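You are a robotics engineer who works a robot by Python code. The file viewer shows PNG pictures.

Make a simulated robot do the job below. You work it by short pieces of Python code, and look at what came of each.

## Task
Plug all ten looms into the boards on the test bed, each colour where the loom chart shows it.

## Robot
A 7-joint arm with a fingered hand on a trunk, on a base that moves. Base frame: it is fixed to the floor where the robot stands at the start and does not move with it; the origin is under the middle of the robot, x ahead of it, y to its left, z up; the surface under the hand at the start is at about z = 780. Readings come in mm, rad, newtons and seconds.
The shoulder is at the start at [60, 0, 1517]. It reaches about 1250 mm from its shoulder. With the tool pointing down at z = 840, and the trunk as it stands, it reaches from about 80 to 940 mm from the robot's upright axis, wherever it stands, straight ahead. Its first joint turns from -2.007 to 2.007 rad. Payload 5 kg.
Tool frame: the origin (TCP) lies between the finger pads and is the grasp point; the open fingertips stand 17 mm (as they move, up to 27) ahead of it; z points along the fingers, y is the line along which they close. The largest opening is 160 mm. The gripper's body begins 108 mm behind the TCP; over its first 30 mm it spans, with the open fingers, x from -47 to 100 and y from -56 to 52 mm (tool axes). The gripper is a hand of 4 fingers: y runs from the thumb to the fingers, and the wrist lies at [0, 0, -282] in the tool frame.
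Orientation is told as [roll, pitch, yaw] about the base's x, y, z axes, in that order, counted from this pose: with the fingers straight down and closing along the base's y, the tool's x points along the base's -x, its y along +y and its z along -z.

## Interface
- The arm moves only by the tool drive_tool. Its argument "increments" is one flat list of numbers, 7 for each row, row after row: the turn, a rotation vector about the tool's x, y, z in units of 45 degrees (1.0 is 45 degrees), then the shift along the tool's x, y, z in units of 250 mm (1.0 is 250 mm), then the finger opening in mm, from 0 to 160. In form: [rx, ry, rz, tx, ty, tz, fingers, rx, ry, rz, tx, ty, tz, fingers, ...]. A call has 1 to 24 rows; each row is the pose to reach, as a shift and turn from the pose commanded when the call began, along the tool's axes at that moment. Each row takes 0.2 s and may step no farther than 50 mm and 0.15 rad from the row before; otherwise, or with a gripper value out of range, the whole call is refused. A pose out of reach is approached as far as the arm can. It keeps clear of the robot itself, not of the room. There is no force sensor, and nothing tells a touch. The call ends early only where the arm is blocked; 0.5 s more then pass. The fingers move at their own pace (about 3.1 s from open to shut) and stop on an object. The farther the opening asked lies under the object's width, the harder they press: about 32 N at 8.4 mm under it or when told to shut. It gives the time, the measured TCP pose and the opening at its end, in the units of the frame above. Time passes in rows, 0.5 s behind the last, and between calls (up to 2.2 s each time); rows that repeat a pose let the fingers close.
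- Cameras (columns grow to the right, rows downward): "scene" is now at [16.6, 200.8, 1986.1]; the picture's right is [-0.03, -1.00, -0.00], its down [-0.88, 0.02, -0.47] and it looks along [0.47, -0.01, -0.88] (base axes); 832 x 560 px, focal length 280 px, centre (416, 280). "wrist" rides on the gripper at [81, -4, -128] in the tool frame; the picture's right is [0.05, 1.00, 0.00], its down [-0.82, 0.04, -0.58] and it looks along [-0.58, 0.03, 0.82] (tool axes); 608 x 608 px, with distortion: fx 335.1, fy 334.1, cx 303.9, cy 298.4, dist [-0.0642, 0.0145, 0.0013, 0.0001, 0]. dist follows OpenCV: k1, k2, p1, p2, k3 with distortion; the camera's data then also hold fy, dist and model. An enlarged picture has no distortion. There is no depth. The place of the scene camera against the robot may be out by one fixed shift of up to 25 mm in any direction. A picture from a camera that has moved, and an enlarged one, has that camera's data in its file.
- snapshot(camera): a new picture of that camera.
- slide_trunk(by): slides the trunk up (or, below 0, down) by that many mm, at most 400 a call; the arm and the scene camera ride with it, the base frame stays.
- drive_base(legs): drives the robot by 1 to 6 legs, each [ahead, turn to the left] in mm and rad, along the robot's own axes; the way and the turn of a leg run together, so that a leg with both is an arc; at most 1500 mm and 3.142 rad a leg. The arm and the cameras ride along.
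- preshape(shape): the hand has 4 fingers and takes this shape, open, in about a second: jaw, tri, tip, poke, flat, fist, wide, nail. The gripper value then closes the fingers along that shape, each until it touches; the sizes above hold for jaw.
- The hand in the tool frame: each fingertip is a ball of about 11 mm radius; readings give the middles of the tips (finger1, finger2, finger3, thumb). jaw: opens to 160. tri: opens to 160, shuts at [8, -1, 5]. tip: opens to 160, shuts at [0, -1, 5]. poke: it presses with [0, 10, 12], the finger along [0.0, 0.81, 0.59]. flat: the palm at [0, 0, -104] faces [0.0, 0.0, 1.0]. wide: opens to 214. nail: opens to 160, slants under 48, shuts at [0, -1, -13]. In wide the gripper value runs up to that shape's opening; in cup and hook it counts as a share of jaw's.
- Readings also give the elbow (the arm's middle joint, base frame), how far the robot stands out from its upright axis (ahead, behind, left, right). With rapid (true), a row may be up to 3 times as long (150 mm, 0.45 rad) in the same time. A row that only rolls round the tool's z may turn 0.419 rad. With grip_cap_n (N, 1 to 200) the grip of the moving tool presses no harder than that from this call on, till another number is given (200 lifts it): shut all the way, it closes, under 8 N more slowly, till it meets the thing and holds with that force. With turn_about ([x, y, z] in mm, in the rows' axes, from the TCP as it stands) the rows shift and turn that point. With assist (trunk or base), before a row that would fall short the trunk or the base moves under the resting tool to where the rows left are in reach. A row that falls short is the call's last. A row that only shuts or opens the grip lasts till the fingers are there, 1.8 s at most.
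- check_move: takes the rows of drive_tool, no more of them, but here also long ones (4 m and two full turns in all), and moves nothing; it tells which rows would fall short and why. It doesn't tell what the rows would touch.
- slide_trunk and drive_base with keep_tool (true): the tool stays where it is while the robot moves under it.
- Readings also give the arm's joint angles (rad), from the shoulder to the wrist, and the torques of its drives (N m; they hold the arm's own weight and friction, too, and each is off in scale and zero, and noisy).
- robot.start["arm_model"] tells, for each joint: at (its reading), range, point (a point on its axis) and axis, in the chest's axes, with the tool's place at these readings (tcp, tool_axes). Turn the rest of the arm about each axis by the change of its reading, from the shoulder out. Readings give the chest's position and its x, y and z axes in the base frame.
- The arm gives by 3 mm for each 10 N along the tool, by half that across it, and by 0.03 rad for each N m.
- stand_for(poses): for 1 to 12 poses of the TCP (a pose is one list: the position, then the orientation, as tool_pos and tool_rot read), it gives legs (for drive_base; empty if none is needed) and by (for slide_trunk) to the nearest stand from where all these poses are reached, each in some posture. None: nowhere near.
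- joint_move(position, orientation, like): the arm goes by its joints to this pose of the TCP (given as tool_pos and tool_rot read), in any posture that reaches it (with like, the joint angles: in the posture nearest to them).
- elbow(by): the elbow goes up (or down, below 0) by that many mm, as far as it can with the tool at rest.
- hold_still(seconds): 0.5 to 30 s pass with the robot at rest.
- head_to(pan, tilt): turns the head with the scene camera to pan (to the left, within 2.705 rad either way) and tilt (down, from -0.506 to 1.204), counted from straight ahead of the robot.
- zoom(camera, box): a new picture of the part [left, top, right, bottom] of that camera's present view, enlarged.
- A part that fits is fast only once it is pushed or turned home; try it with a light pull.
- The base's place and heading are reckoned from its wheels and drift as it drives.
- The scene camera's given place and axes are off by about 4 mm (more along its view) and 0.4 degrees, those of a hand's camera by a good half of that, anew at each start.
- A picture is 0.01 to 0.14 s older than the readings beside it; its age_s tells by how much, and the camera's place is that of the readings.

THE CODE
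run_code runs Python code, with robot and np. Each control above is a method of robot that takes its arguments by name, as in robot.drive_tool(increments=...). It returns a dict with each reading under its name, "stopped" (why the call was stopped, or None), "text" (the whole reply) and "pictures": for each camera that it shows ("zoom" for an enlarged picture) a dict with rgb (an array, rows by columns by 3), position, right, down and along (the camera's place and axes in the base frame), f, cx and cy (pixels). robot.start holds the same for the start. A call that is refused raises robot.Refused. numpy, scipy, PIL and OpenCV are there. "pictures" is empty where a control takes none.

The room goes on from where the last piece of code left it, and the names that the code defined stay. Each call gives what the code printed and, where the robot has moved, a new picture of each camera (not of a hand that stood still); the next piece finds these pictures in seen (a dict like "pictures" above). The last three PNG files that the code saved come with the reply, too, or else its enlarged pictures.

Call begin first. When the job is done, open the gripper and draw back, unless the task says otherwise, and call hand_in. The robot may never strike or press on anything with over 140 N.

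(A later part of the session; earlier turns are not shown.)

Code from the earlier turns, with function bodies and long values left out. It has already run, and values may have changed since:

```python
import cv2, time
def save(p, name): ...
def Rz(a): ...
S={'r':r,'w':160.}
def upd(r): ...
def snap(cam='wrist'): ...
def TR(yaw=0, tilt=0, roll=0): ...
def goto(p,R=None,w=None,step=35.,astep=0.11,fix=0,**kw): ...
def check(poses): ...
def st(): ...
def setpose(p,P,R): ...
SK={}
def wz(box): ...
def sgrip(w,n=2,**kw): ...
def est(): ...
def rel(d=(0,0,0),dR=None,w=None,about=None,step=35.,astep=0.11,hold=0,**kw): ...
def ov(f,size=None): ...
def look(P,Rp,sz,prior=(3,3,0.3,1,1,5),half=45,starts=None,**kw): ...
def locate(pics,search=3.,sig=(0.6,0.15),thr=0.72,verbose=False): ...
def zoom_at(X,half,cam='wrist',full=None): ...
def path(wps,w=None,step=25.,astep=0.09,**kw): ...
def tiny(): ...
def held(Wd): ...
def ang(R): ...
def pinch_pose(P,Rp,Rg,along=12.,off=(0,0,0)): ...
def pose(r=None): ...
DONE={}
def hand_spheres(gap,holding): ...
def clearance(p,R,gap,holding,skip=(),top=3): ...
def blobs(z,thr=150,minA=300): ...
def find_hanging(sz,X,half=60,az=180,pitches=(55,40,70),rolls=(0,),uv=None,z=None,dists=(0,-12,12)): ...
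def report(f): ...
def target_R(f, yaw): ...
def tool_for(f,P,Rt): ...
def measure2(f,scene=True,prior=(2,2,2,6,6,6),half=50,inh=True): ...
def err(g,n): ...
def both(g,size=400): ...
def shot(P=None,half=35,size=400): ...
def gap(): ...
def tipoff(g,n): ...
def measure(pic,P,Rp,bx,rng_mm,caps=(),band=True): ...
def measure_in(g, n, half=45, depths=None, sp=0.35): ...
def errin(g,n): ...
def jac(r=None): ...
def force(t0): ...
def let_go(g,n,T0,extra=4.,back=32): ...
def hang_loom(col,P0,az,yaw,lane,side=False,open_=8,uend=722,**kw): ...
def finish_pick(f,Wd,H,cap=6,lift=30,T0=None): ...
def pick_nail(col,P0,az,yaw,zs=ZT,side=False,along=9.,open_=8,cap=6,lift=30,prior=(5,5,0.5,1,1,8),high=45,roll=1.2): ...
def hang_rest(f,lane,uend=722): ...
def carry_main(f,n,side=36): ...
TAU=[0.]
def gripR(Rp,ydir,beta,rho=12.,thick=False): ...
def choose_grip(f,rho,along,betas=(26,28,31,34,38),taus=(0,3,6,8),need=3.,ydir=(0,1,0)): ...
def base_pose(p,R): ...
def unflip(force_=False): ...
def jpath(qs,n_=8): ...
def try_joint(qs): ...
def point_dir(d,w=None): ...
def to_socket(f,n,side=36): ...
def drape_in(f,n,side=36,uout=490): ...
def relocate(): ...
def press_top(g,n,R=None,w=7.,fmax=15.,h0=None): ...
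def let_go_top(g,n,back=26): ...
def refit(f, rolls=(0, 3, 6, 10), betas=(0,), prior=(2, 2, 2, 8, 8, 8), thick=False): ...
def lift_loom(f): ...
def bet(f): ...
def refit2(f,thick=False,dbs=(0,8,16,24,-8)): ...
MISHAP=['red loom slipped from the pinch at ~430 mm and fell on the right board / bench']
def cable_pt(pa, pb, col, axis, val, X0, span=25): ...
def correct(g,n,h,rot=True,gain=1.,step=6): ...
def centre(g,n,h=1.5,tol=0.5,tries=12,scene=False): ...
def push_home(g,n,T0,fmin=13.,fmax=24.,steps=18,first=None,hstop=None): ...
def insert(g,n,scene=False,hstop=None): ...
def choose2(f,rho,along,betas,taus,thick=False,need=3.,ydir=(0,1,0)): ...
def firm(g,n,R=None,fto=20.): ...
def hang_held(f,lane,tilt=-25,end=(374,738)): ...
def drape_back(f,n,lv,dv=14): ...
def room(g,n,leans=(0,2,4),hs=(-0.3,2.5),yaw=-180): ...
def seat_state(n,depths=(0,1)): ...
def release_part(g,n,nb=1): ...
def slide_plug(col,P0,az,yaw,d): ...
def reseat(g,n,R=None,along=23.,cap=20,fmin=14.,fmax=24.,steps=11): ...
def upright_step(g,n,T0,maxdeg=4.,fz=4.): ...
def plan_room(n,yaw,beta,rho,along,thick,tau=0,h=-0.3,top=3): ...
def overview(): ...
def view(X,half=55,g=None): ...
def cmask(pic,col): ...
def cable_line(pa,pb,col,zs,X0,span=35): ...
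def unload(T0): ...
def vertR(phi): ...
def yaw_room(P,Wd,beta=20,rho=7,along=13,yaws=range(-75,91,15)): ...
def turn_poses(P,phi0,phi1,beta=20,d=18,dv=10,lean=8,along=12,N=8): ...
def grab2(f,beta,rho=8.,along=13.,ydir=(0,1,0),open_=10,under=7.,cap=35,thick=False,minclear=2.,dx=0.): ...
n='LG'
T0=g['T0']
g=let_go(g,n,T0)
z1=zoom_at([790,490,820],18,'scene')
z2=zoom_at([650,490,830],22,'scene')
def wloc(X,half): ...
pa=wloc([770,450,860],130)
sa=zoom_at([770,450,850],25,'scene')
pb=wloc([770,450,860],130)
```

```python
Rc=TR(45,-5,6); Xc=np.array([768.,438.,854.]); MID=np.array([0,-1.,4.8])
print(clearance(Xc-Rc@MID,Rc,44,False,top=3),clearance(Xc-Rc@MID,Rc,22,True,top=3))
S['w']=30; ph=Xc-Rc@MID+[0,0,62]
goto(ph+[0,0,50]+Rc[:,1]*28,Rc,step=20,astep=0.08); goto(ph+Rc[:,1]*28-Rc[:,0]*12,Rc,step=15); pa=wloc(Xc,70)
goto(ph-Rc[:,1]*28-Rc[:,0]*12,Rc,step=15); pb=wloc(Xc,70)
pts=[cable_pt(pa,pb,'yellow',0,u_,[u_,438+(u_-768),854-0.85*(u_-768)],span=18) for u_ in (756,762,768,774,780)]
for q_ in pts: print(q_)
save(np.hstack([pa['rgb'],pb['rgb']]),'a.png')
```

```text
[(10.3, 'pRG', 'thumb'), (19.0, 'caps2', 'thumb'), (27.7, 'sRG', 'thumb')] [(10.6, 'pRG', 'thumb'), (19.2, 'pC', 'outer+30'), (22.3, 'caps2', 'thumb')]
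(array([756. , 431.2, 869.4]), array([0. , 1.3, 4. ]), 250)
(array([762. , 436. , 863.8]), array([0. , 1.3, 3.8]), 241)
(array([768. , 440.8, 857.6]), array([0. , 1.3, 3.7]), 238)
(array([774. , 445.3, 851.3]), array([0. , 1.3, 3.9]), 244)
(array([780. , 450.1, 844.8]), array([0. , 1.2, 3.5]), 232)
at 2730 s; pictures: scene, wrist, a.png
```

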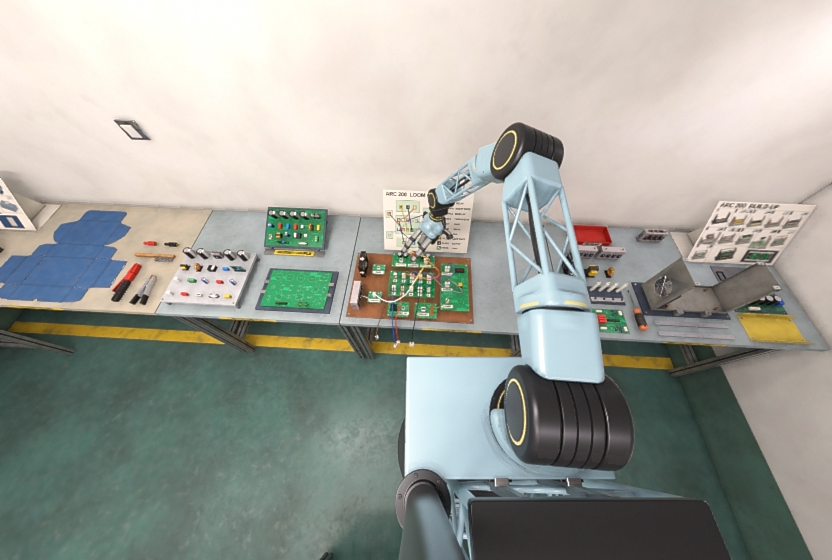

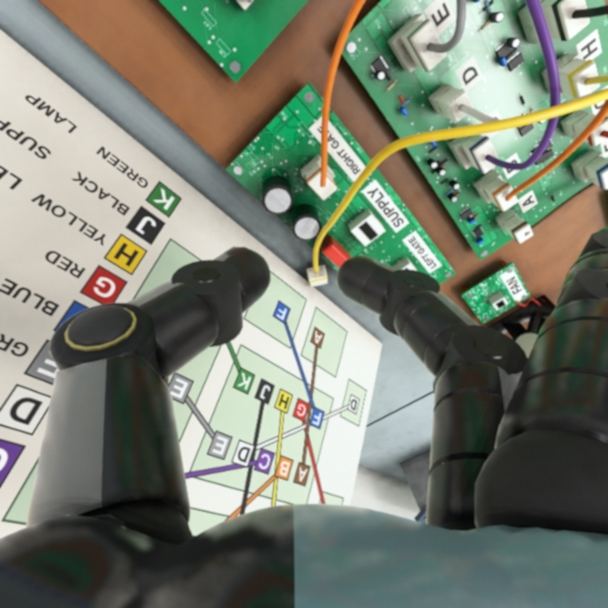

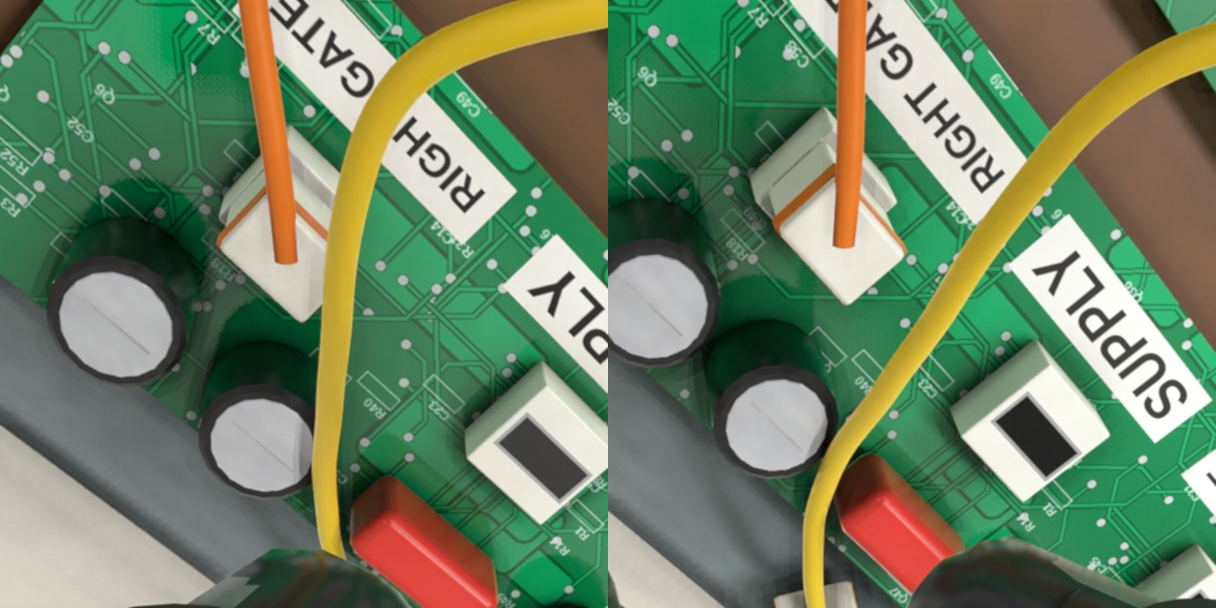

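```python
Rc=TR(38,-5,5); Xc=np.array([771.,443.,854.5]); pt=Xc-Rc@MID
print(clearance(pt,Rc,40,False,top=3),clearance(pt,Rc,22,True,top=3))
goto(pt+[0,0,40],Rc,step=15,w=18); p,R=relocate(); rel(pt+[0,0,12]-p,Rc@R.T,step=10); p,R=relocate(); rel(pt-p,step=5)
z1=zoom_at(Xc,45); p,R=relocate(); print((p-pt).round(1))
sgrip(0,6,grip_cap_n=15); print(gap(),S['r']['fingertips'])
z2=zoom_at(Xc,45); save(np.hstack([z1['rgb'],z2['rgb']]),'a.png')
```

```text
[(11.0, 'pRG', 'thumb'), (20.0, 'caps2', 'thumb'), (28.6, 'sRG', 'thumb')] [(11.3, 'pRG', 'thumb'), (18.0, 'pC', 'outer+30'), (22.2, 'caps2', 'thumb')]
[ 0.8 -2.6 -1.5]
19.3 [[30.4, 105.0, 0.1], [-0.4, 7.2, 5.9], [-29.5, 97.3, 3.9], [-0.2, -12.1, 5.0]]
at 2736 s; pictures: scene, wrist, a.png
```

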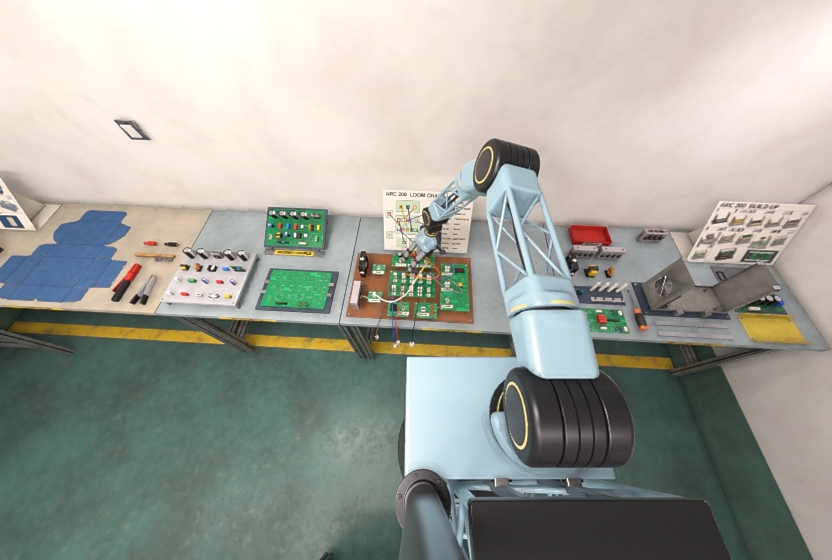

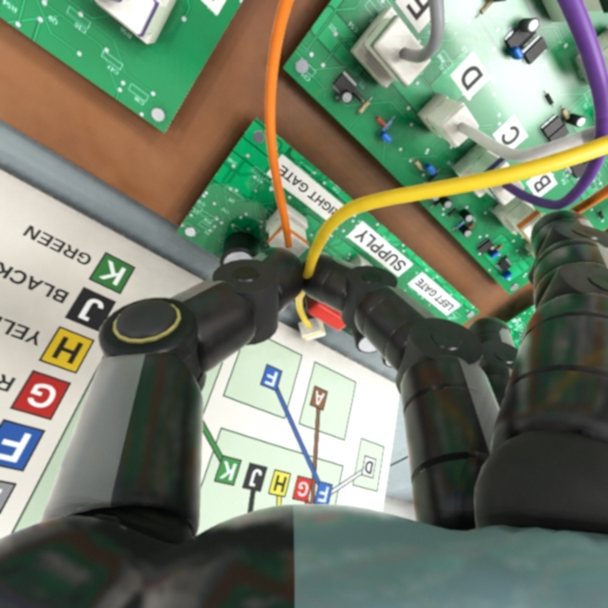

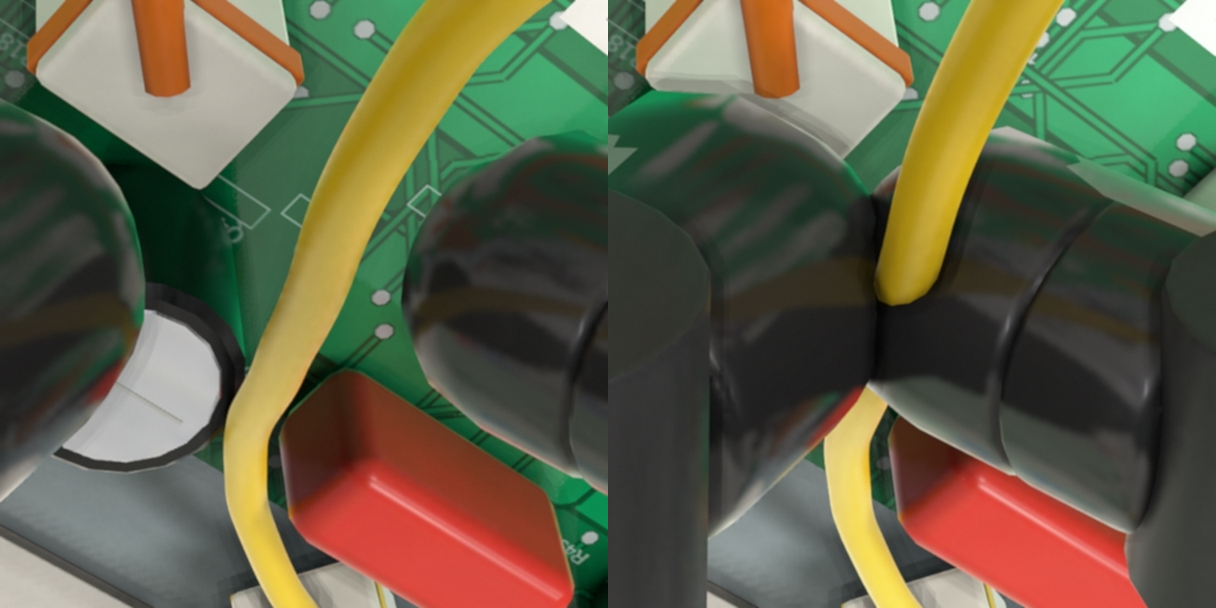

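```python
T0=S['r']['joint torques']
path([([785,455,885],None),([792,462,925],None)],step=7); print(force(T0).round(1))
z1=snap('wrist')
path([([765,460,975],None)],step=8); upd(robot.hold_still(seconds=0.6)); print(force(T0).round(1),gap())
z2=zoom_at([740,470,880],40,'scene'); save(np.hstack([cv2.resize(z1['rgb'],(560,560)),z2['rgb']]),'a.png'); st()
```

```text
[-1.  -0.1 -1.8]
[-1.1 -0.4  0.3] 19.3
t 2741.3 p [765.4 462.4 974.4] z [ 0.013  0.118 -0.993] y [-0.611  0.787  0.086] w 0.0 q [-0.003, 1.211, 0.323, 1.47, -0.419, 0.478, -1.681] trunk 145.0
at 2741 s; pictures: scene, wrist, a.png
```

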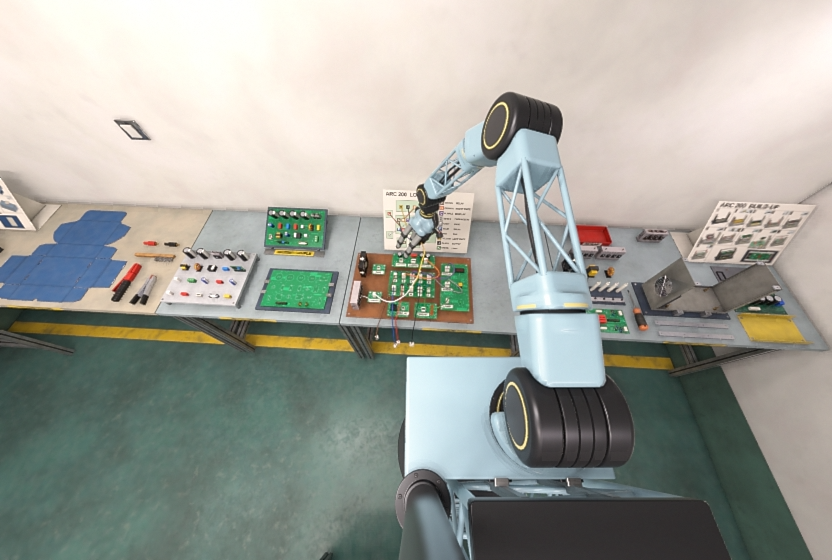

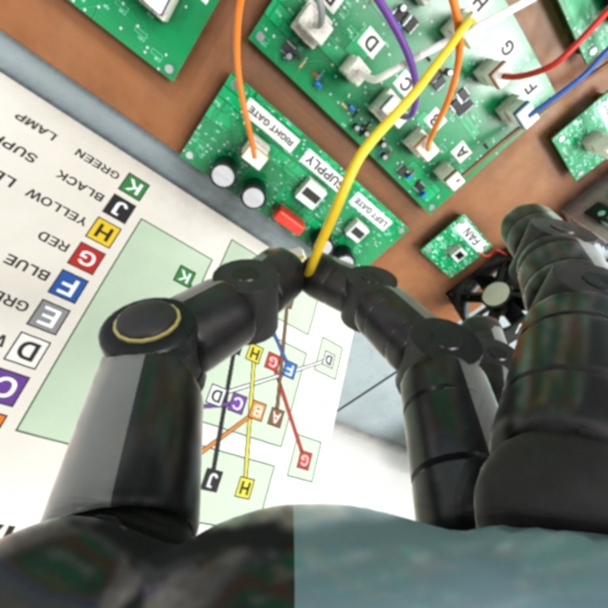

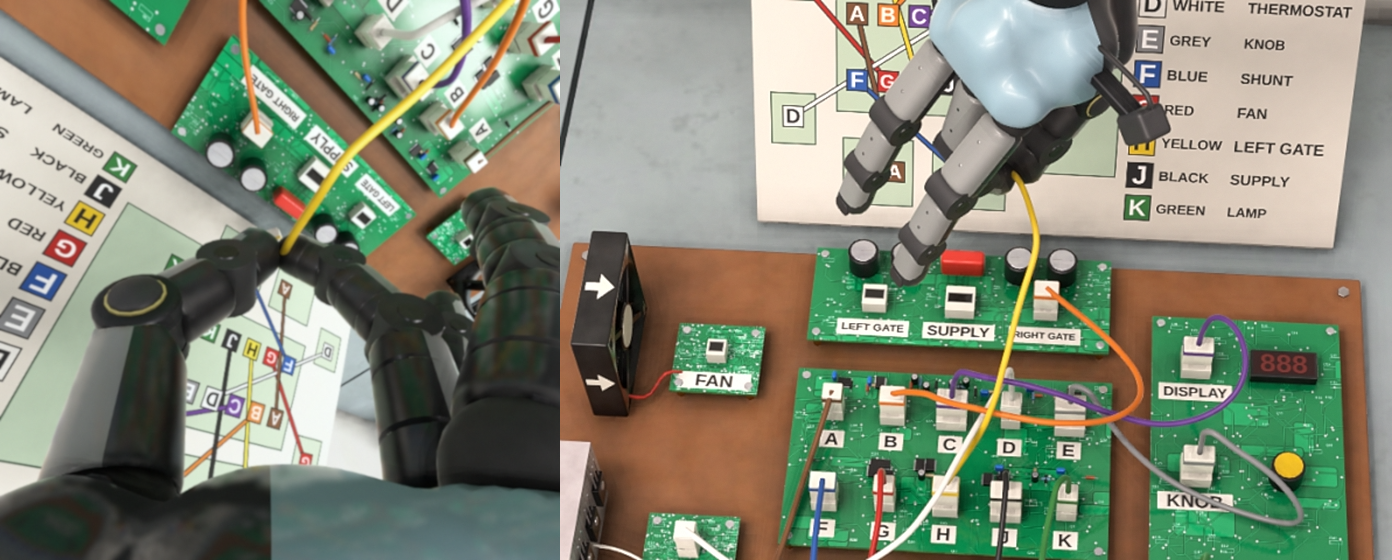

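```python
T0=S['r']['joint torques']
path([([725,435,1020],TR(0,0,3)),([650,415,1045],TR(-65,0,3))],step=10,astep=0.07); upd(robot.hold_still(seconds=0.5))
z1=zoom_at([640,450,920],45,'scene'); w1=snap('wrist'); print(gap())
path([([555,425,1040],TR(-125,0,3)),([465,435,990],TR(-170,0,3))],step=10,astep=0.07); upd(robot.hold_still(seconds=0.5))
z2=zoom_at([520,450,900],50,'scene'); print(gap())
save(np.hstack([cv2.resize(w1['rgb'],(420,420)),cv2.resize(z1['rgb'],(624,420)),cv2.resize(z2['rgb'],(624,420))]),'a.png'); st()
```

```text
19.3
19.3
t 2755.6 p [465.6 434.9 989.2] z [ 0.011 -0.048 -0.999] y [ 0.169 -0.984  0.049] w 0.0 q [-0.415, 0.981, 0.028, 2.199, 1.216, -0.077, 0.675] trunk 145.0
at 2756 s; pictures: scene, wrist, a.png
```

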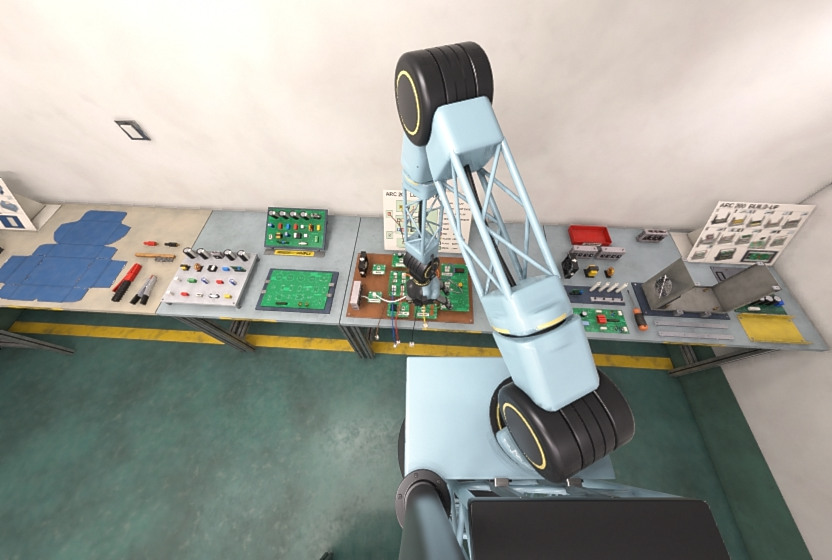

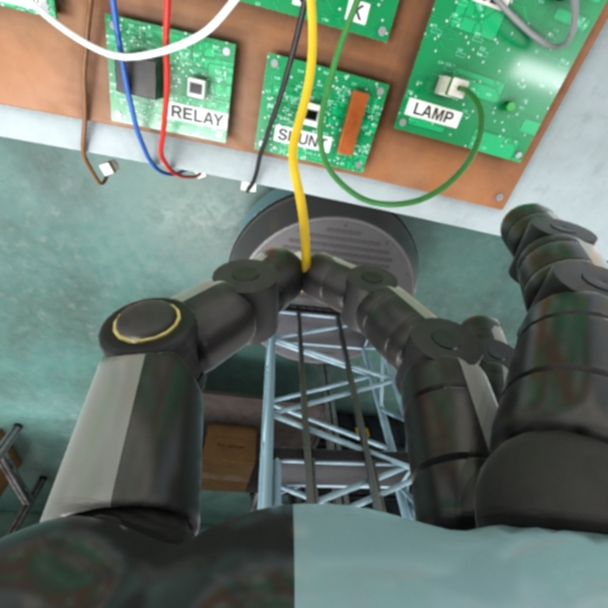

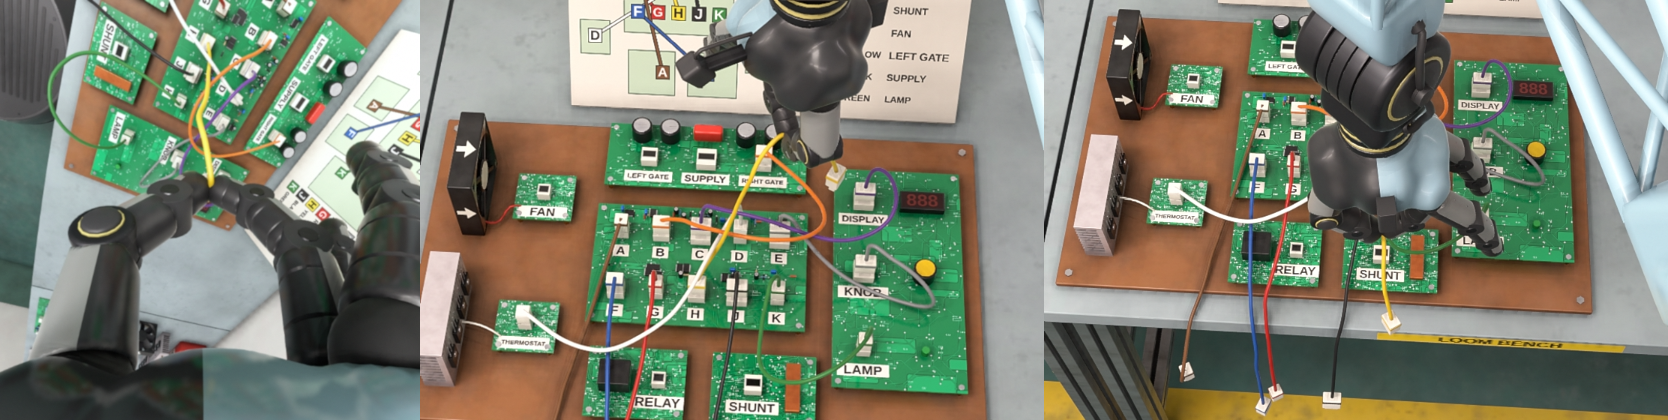

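```python
path([([410,432,925],TR(-175,0,3)),([392,428,850],TR(-178,0,3)),([392,425,800],TR(-178,0,3))],step=10,astep=0.07); print(clearance(*pose(),44,False,top=2))
sgrip(24,5); upd(robot.hold_still(seconds=0.8)); rel([-20,0,110],step=20)
goto([365,430,950],TR(-90,0),step=25); goto([355,435,900],TR(0,-10),step=25,w=34); upd(robot.elbow(by=300)); goto([345,445,770],TR(0,-14),step=20); upd(robot.hold_still(seconds=1.0))
z=zoom_at(np.array([400,450,640.]),90); save(z,'b.png'); print([(b[0].round(0),b[1]) for b in blobs(z)]); st()
```

```text
[(31.1, 'bench', 'outer+30'), (40.0, 'bed', 'outer+30')]
[(array([312., 298.]), array([ 280,  246,   63,  103, 4658], dtype=int32)), (array([441., 344.]), array([ 395,  290,   92,  107, 8555], dtype=int32))]
t 2780.7 p [343.9 444.7 770. ] z [ 0.237 -0.001 -0.972] y [0.004 1.    0.   ] w 34.6 q [-0.716, 1.524, 0.0, 2.131, 0.257, -0.702, -1.007] trunk 145.0
at 2781 s; pictures: scene, wrist, b.png
```

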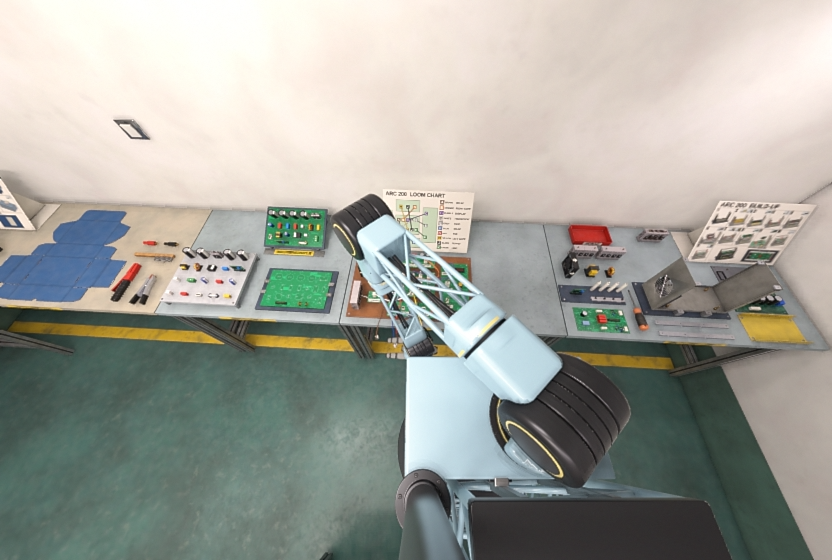

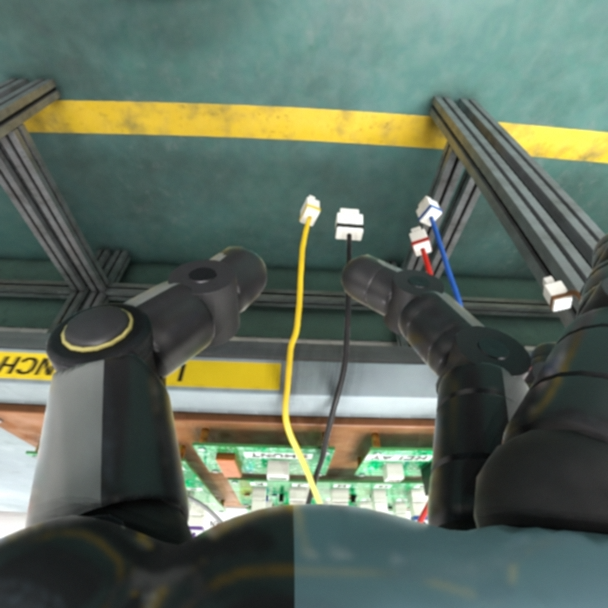

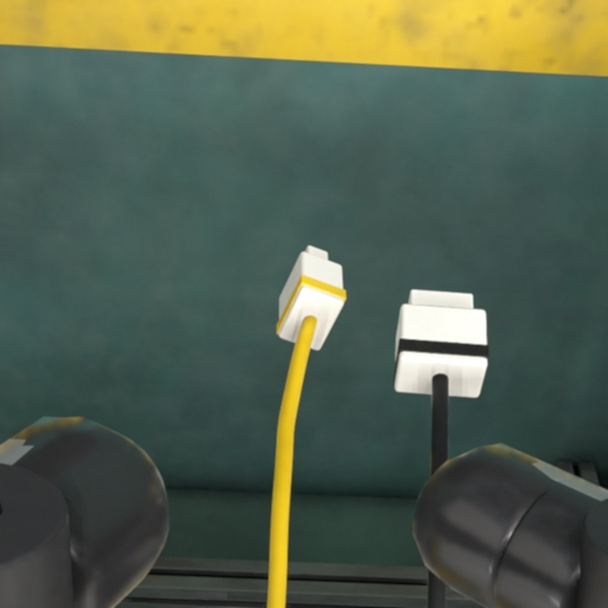

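```python
f=find_hanging('m',[395,448,620.],z=z,uv=(312,298),pitches=(88,80),rolls=(-65,65,-50),dists=(0,-12,12)); save(ov(f,500),'a.png'); print(f['R'].round(2))
pa=wloc([405,445,690],110); rel([0,-45,0],step=20); pb=wloc([405,440,690],110)
CAB=[]
for zz in (650,670,690,710,730,750,770):
    q_=cable_pt(pa,pb,'yellow',2,zz,[410,440,zz],span=35); print(zz,q_)
    if q_ is not None: CAB.append(q_[0])
CAB=np.array(CAB)
def cable_room(p,R,C,gap=48):
    Sx,nm=hand_spheres(gap,False); X=Sx[:,:3]@R.T+p; Cc=np.vstack([np.linspace(a,b,6) for a,b in zip(C[:-1],C[1:])])
    d=np.linalg.norm(X[:,None]-Cc[None],axis=2)-Sx[:,3:4]-2; i=np.unravel_index(d.argmin(),d.shape); return round(float(d[i]),1),nm[i[0]]
for beta in (22,28,33):
    for rho in (0,4):
        for tau in (0,-8):
            TAU[0]=tau; Rg=gripR(f['R'],(-1,0.3,0),beta,rho,False); p=pinch_pose(f['P'],f['R'],Rg,13)
            print(beta,rho,tau,Rg[:,1].round(2),Rg[:,2].round(2),clearance(p,Rg,48,False,top=1),cable_room(p,Rg,CAB),check([(p,Rg)])[:30])
TAU[0]=0
```

```text
hanging [403.7 451.5 617.9] nose [-0.   -0.01 -1.  ] pitch 89.5 az -116.5 | wid [-0.94  0.34  0.  ] 0.91
[[-0.34 -0.94 -0.  ]
 [-0.94  0.34 -0.01]
 [ 0.01  0.   -1.  ]]
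650 (array([410.1, 447.6, 650. ]), array([5.4, 0.6, 0. ]), 232)
670 (array([408. , 445.4, 670. ]), array([4.6, 0.8, 0. ]), 214)
690 None
710 (array([429.9, 445.7, 710. ]), array([3.2, 0.6, 0. ]), 73)
730 (array([426.4, 443. , 730. ]), array([4.2, 0.5, 0. ]), 124)
750 (array([433.6, 439.5, 750. ]), array([5.5, 0.7, 0. ]), 272)
770 (array([421.8, 416.4, 770. ]), array([2.1, 6.9, 0. ]), 1069)
22 0 0 [-0.94  0.34  0.  ] [ 0.12  0.35 -0.93] [(-6.3, 'bench', 'palm')] (-16.5, 'palm') every row is in reach
fingerti
22 0 -8 [-0.89  0.47 -0.  ] [ 0.17  0.32 -0.93] [(-1.7, 'bench', 'palm')] (-13.8, 'palm') every row is in reach
fingerti
22 4 0 [-0.94  0.34  0.07] [ 0.06  0.37 -0.93] [(-14.7, 'bench', 'palm')] (-15.4, 'palm') every row is in reach
fingerti
22 4 -8 [-0.88  0.46  0.07] [ 0.11  0.35 -0.93] [(-9.6, 'bench', 'palm')] (-12.6, 'palm') every row is in reach
fingerti
28 0 0 [-0.94  0.34  0.  ] [ 0.16  0.44 -0.89] [(-1.8, 'bench', 'palm')] (-6.5, 'palm') every row is in reach
fingerti
28 0 -8 [-0.89  0.47 -0.  ] [ 0.22  0.41 -0.89] [(4.5, 'bench', 'palm')] (-4.3, 'palm') every row is in reach
fingerti
28 4 0 [-0.94  0.34  0.07] [ 0.1   0.46 -0.88] [(-9.9, 'bench', 'palm')] (-5.4, 'palm') every row is in reach
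fingerti
28 4 -8 [-0.88  0.46  0.07] [ 0.16  0.44 -0.88] [(-3.2, 'bench', 'palm')] (-2.6, 'palm') every row is in reach
fingerti
33 0 0 [-0.94  0.34  0.  ] [ 0.18  0.51 -0.84] [(1.9, 'bench', 'palm')] (2.6, 'palm') every row is in reach
fingerti
33 0 -8 [-0.89  0.47 -0.  ] [ 0.25  0.48 -0.84] [(9.6, 'bench', 'palm')] (5.7, 'palm') every row is in reach
fingerti
33 4 0 [-0.94  0.34  0.07] [ 0.13  0.53 -0.84] [(-5.4, 'bench', 'palm')] (3.7, 'box') every row is in reach
fingerti
33 4 -8 [-0.88  0.46  0.07] [ 0.2   0.5  -0.84] [(2.4, 'bench', 'palm')] (7.0, 'palm') every row is in reach
fingerti
at 2782 s; pictures: scene, wrist, a.png
```

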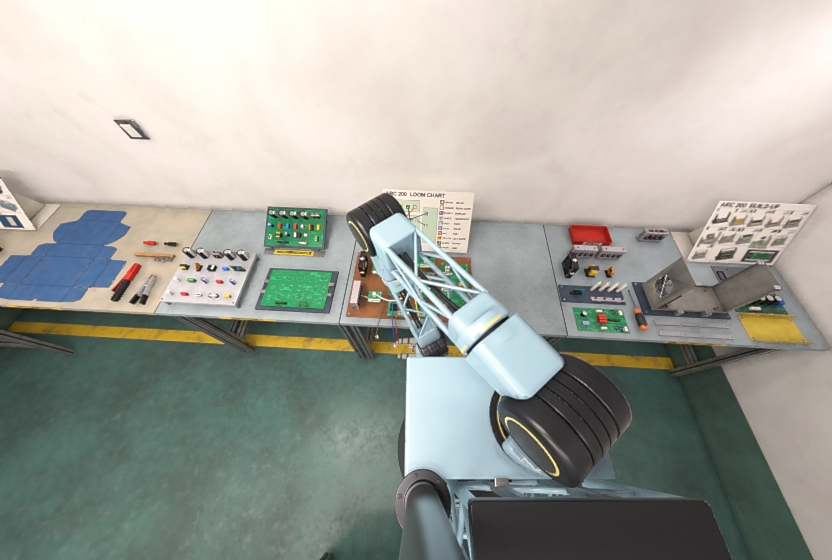

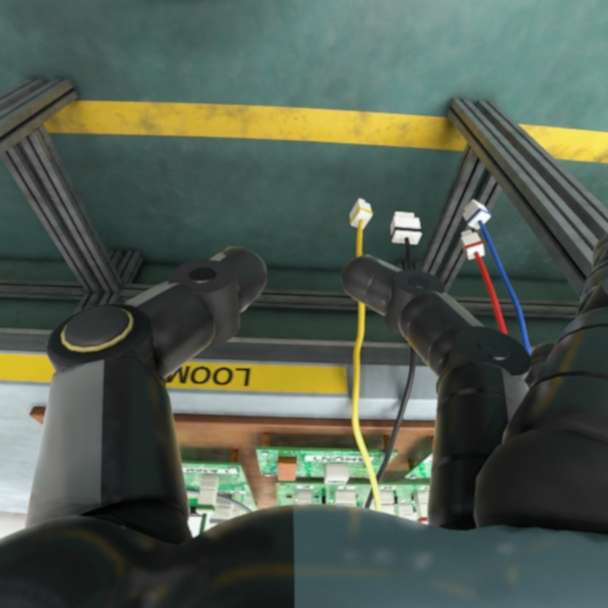

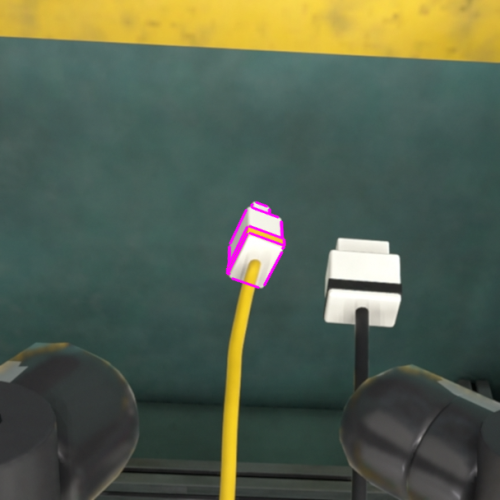

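```python
CAB=np.array([[405,450,637],[408,447,660],[415,445,700],[426,443,730],[433.6,439.5,750],[440,437,778]],float)
for beta in (24,28,31):
    for rho in (0,2):
        for tau in (-6,-10,-13):
            TAU[0]=tau; Rg=gripR(f['R'],(-1,0.3,0),beta,rho,False); p=pinch_pose(f['P'],f['R'],Rg,13)
            print(beta,rho,tau,Rg[:,1].round(2),clearance(p,Rg,48,False,top=1),cable_room(p,Rg,CAB),cable_room(p-Rg[:,2]*22,Rg,CAB))
TAU[0]=0; tiny()
```

```text
24 0 -6 [-0.9   0.43  0.  ] [(-1.0, 'bench', 'palm')] (5.5, 'palm') (6.6, 'thumb')
24 0 -10 [-0.87  0.5  -0.  ] [(1.7, 'bench', 'palm')] (7.8, 'palm') (6.6, 'thumb')
24 0 -13 [-0.84  0.54 -0.  ] [(3.8, 'bench', 'palm')] (8.8, 'thumb') (6.6, 'thumb')
24 2 -6 [-0.9   0.43  0.04] [(-5.0, 'bench', 'palm')] (5.4, 'palm') (7.4, 'thumb')
24 2 -10 [-0.87  0.5   0.03] [(-2.2, 'bench', 'palm')] (7.7, 'palm') (7.4, 'thumb')
24 2 -13 [-0.84  0.54  0.03] [(0.0, 'bench', 'palm')] (9.0, 'thumb') (7.4, 'thumb')
28 0 -6 [-0.9   0.43  0.  ] [(2.9, 'bench', 'palm')] (8.9, 'thumb') (7.3, 'thumb')
28 0 -10 [-0.87  0.5  -0.  ] [(6.1, 'bench', 'palm')] (8.8, 'thumb') (7.3, 'thumb')
28 0 -13 [-0.84  0.54 -0.  ] [(8.6, 'bench', 'palm')] (8.8, 'thumb') (7.4, 'thumb')
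28 2 -6 [-0.9   0.43  0.04] [(-1.0, 'bench', 'palm')] (9.1, 'thumb') (8.1, 'thumb')
28 2 -10 [-0.87  0.5   0.03] [(2.3, 'bench', 'palm')] (9.0, 'thumb') (8.1, 'thumb')
28 2 -13 [-0.84  0.54  0.03] [(4.9, 'bench', 'palm')] (9.0, 'thumb') (8.1, 'thumb')
31 0 -6 [-0.9   0.43  0.  ] [(5.7, 'bench', 'palm')] (8.9, 'thumb') (7.9, 'thumb')
31 0 -10 [-0.87  0.5  -0.  ] [(9.4, 'bench', 'palm')] (8.8, 'thumb') (7.9, 'thumb')
31 0 -13 [-0.84  0.54 -0.  ] [(12.1, 'bench', 'palm')] (8.8, 'thumb') (8.0, 'thumb')
31 2 -6 [-0.9   0.43  0.04] [(1.9, 'bench', 'palm')] (9.1, 'thumb') (8.7, 'thumb')
31 2 -10 [-0.87  0.5   0.03] [(5.6, 'bench', 'palm')] (9.0, 'thumb') (8.7, 'thumb')
31 2 -13 [-0.84  0.54  0.03] [(8.5, 'bench', 'palm')] (9.0, 'thumb') (8.7, 'thumb')
at 2782 s; pictures: t.png
```

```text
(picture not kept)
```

```python
TAU[0]=-8; YD=(-1,0.3,0)
Rg=gripR(f['R'],YD,30,0.5,False); p=pinch_pose(f['P'],f['R'],Rg,13)
S['w']=26; goto([345,400,740],TR(35,-15),step=15,astep=0.08); goto(p-Rg[:,2]*60+[-15,0,0],Rg,step=15,astep=0.08)
f=look(f['P'],f['R'],'m',prior=(5,5,5,6,6,6)); print(f['P'].round(1),ang(f['R']),f['q'])
try:
    if f['q']<0.7: raise RuntimeError('fit')
    f=grab2(f,30,rho=0.5,along=13,ydir=YD,open_=9,under=7,cap=35,thick=False)
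finally: TAU[0]=0; save(ov(f,500),'a.png'); st()
```

```text
[404.9 450.1 616.3] nose [ 0.   -0.01 -1.  ] pitch 89.3 az -87.5 | wid [-0.94  0.34 -0.  ] 0.9350526138074842
 clear [(4.9, 'bench', 'palm'), (18.5, 'beam', 'thumb3')]
  back 45 [405.4 451.1 616.5] 0.98
  back 22 [404.9 449.4 616.5] 0.92
  back 0 [406.1 450.8 617. ] 0.94
 before Pt [ 7.29 -1.21 17.  ] nose_t [ 0.506 -0.003  0.863] wid_t [ 0.131  0.989 -0.073] q 0.93
 in hand Pt [ 6.53 -0.54 15.92] nose_t [ 0.505 -0.05   0.861] wid_t [0.055 0.998 0.025] q 0.99 | finger in plug [ -1.1  16.  -12.8] thumb [  1.1 -18.2 -12.8]
 beta 30.4 gap 34.2 [[30.4, 102.8, 1.1], [0.5, 16.1, 5.8], [-30.3, 105.9, -0.5], [-0.1, -18.1, 3.3]]
t 2793.9 p [404.6 449.  633.8] z [ 0.237  0.449 -0.861] y [-0.884  0.468  0.001] w 13.6 q [-0.501, 1.873, -0.134, 1.751, -0.417, -1.025, -1.705] trunk 145.0
at 2794 s; pictures: scene, wrist, a.png
```

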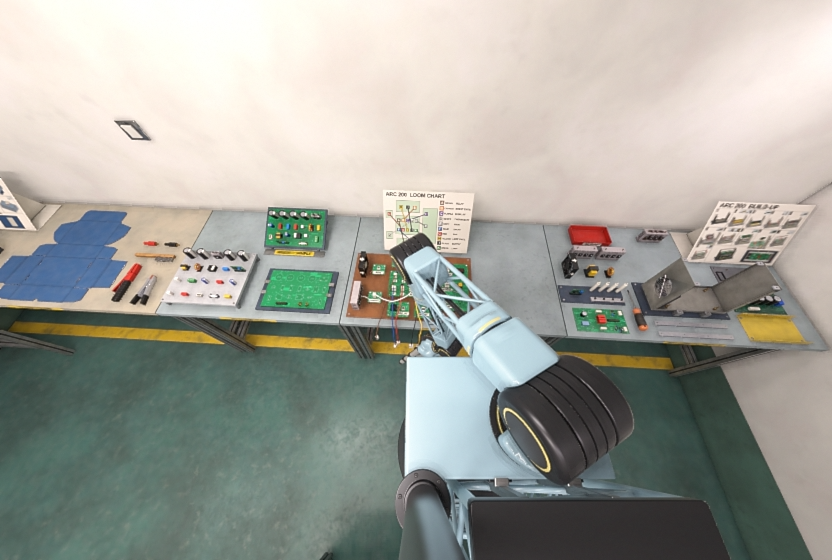

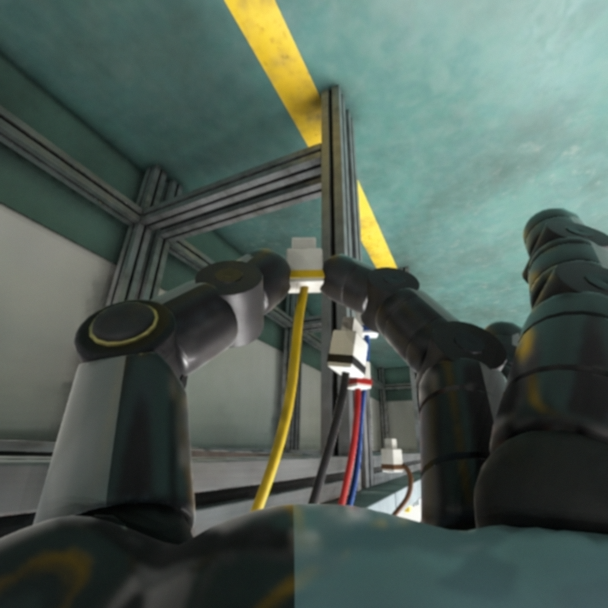

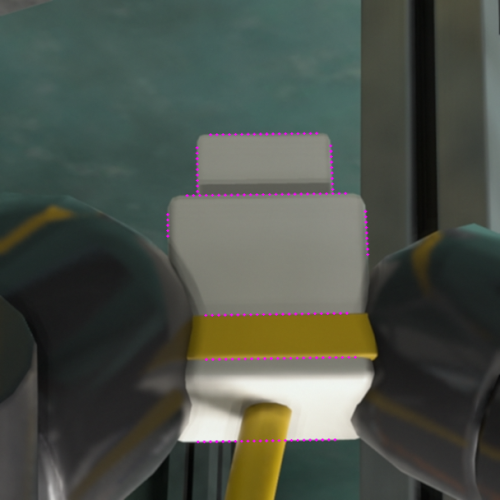

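```python
sgrip(0,3,grip_cap_n=30); f=refit2(f,False); report(f); print(gap(),bet(f))
room(f,'LG',leans=(0,-3),hs=(-0.3,),yaw=0)
path([([385,440,638],TR(55,-20,3)),([362,435,650],TR(35,-8,4)),([358,438,720],TR(15,0,5)),([365,445,810],TR(0,5,5)),([425,465,910],TR(0,10,5)),([520,520,1000],TR(-15,12,4))],step=14); held(15)
f=refit2(f,False); report(f); print(gap(),bet(f))
view([580,500,880],55,f); st()
```

```text
in hand Pt [ 6.52 -0.54 15.55] nose_t [ 0.505 -0.054  0.862] wid_t [0.046 0.998 0.035] q 0.99 | finger in plug [ -1.   15.9 -12.6] thumb [  0.6 -17.2 -12.4]
33.1 30.4
0 -0.3 [(-3.1, 'pLG', 'finger'), (2.7, 'fanb', 'outer+30'), (5.9, 'caps1', 'thumb')]
-3 -0.3 [(-3.8, 'pLG', 'finger'), (5.8, 'caps1', 'thumb'), (7.6, 'fanb', 'outer+30')]
 in hand Pt [ 6.04 -0.49 16.41] nose_t [ 0.508 -0.055  0.86 ] wid_t [0.042 0.998 0.04 ] q 0.92 | finger in plug [ -0.   15.8 -13.1] thumb [  1.4 -17.3 -12.9]
33.1 30.6
t 2803.9 p [519.2 521.3 999.7] z [-0.186  0.113 -0.976] y [0.25  0.966 0.065] w 13.5 q [-0.295, 1.019, 0.138, 1.929, 0.208, 0.33, -1.089] trunk 145.0
at 2804 s; pictures: scene, wrist, a.png
```

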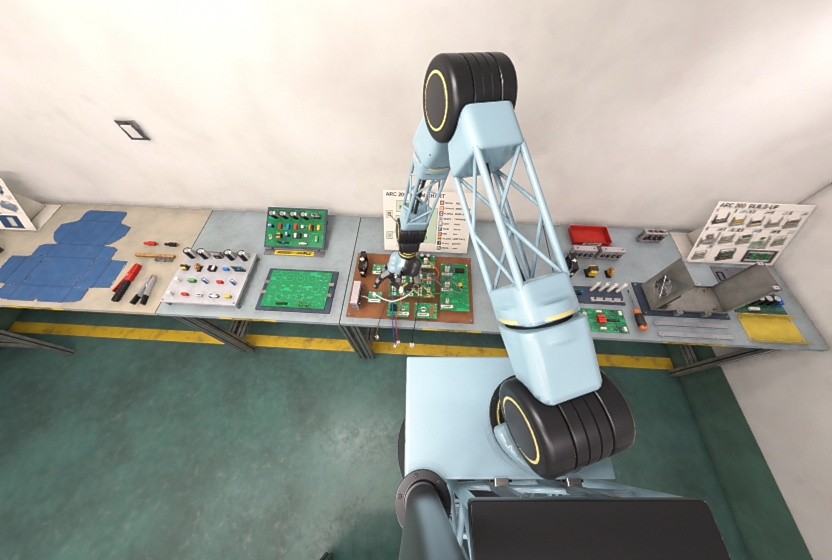

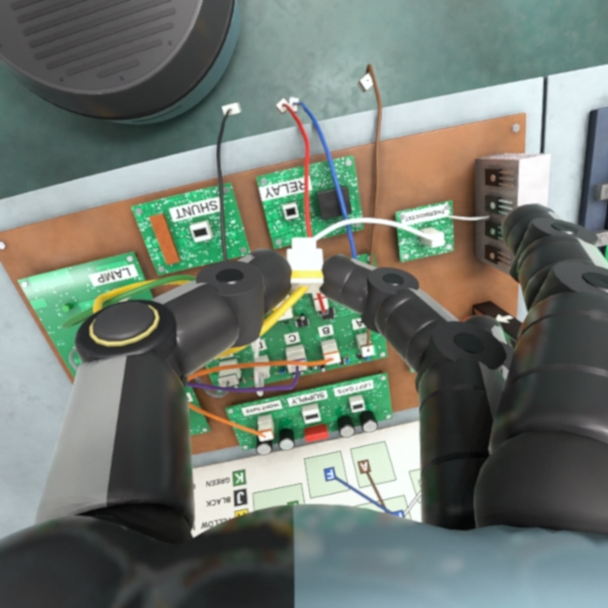

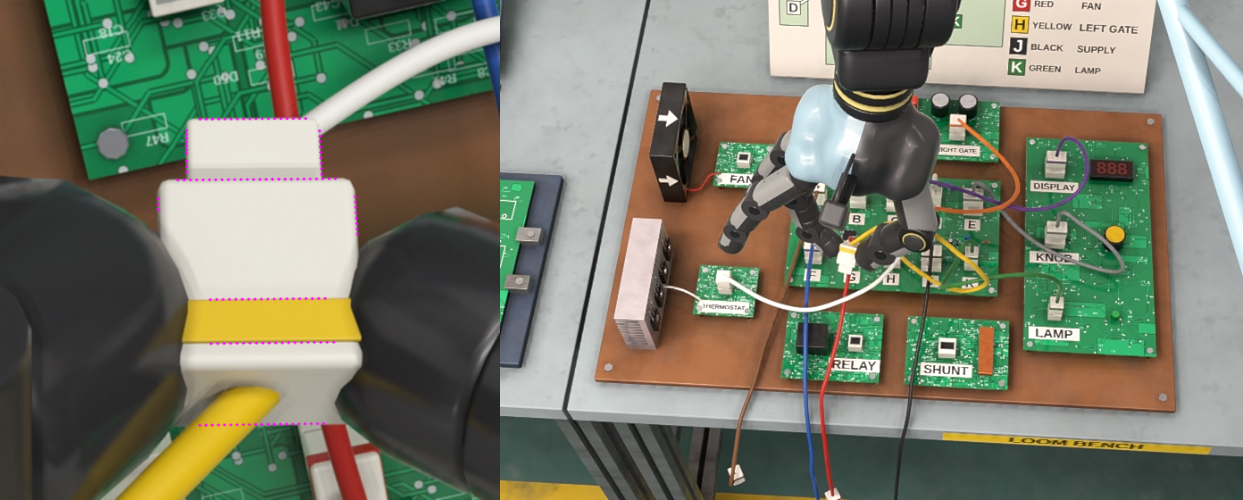

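```python
DONE.pop('LG',None); n='LG'; X=SK[n]; Rt,Rp=target_R(f,0)
path([([600,555,1030],TR(-30,5,4)),([690,575,1010],TR(-35,-8,4))],step=12,astep=0.07); held(15)
z1=zoom_at([660,520,880],50,'scene'); w1=snap('wrist')
path([([750,565,945],Rz(-15)@Rt)],step=12,astep=0.07); held(15)
goto(tool_for(f,X+[-2,0,70],Rt),Rt,step=12,astep=0.06); goto(tool_for(f,X+[0,0,42],Rt),Rt,step=10,fix=1); held(15)
g=measure2(f,False); print(err(g,n),bet(g)); report(g); room(g,n,leans=(0,-3),hs=(-0.3,),yaw=0)
save(np.hstack([cv2.resize(w1['rgb'],(500,500)),cv2.resize(z1['rgb'],(743,500))]),'b.png')
view([700,500,860],50,g); st()
```

```text
tip off [ 0.03  1.3  34.93] lean(u,v) 0.5 0.2 yaw 0.5 q 0.95 loc (153, np.float64(0.04)) 30.3
 in hand Pt [ 6.04 -0.53 16.32] nose_t [ 0.503 -0.054  0.862] wid_t [0.047 0.998 0.036] q 0.95 | finger in plug [ -0.3  15.8 -13. ] thumb [  1.4 -17.3 -12.9]
0 -0.3 [(3.1, 'fanb', 'outer+30'), (6.8, 'caps1', 'thumb'), (7.2, 'sFAN', 'outer+30')]
-3 -0.3 [(6.6, 'caps1', 'thumb'), (8.1, 'fanb', 'outer+30'), (9.5, 'sFAN', 'outer+30')]
t 2813.4 p [768.  556.5 873.7] z [ 0.51   0.046 -0.859] y [0.008 0.998 0.058] w 13.6 q [-0.703, 1.403, -0.337, 1.534, -0.003, -0.218, -0.764] trunk 145.0
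at 2813 s; pictures: scene, wrist, b.png, a.png
```

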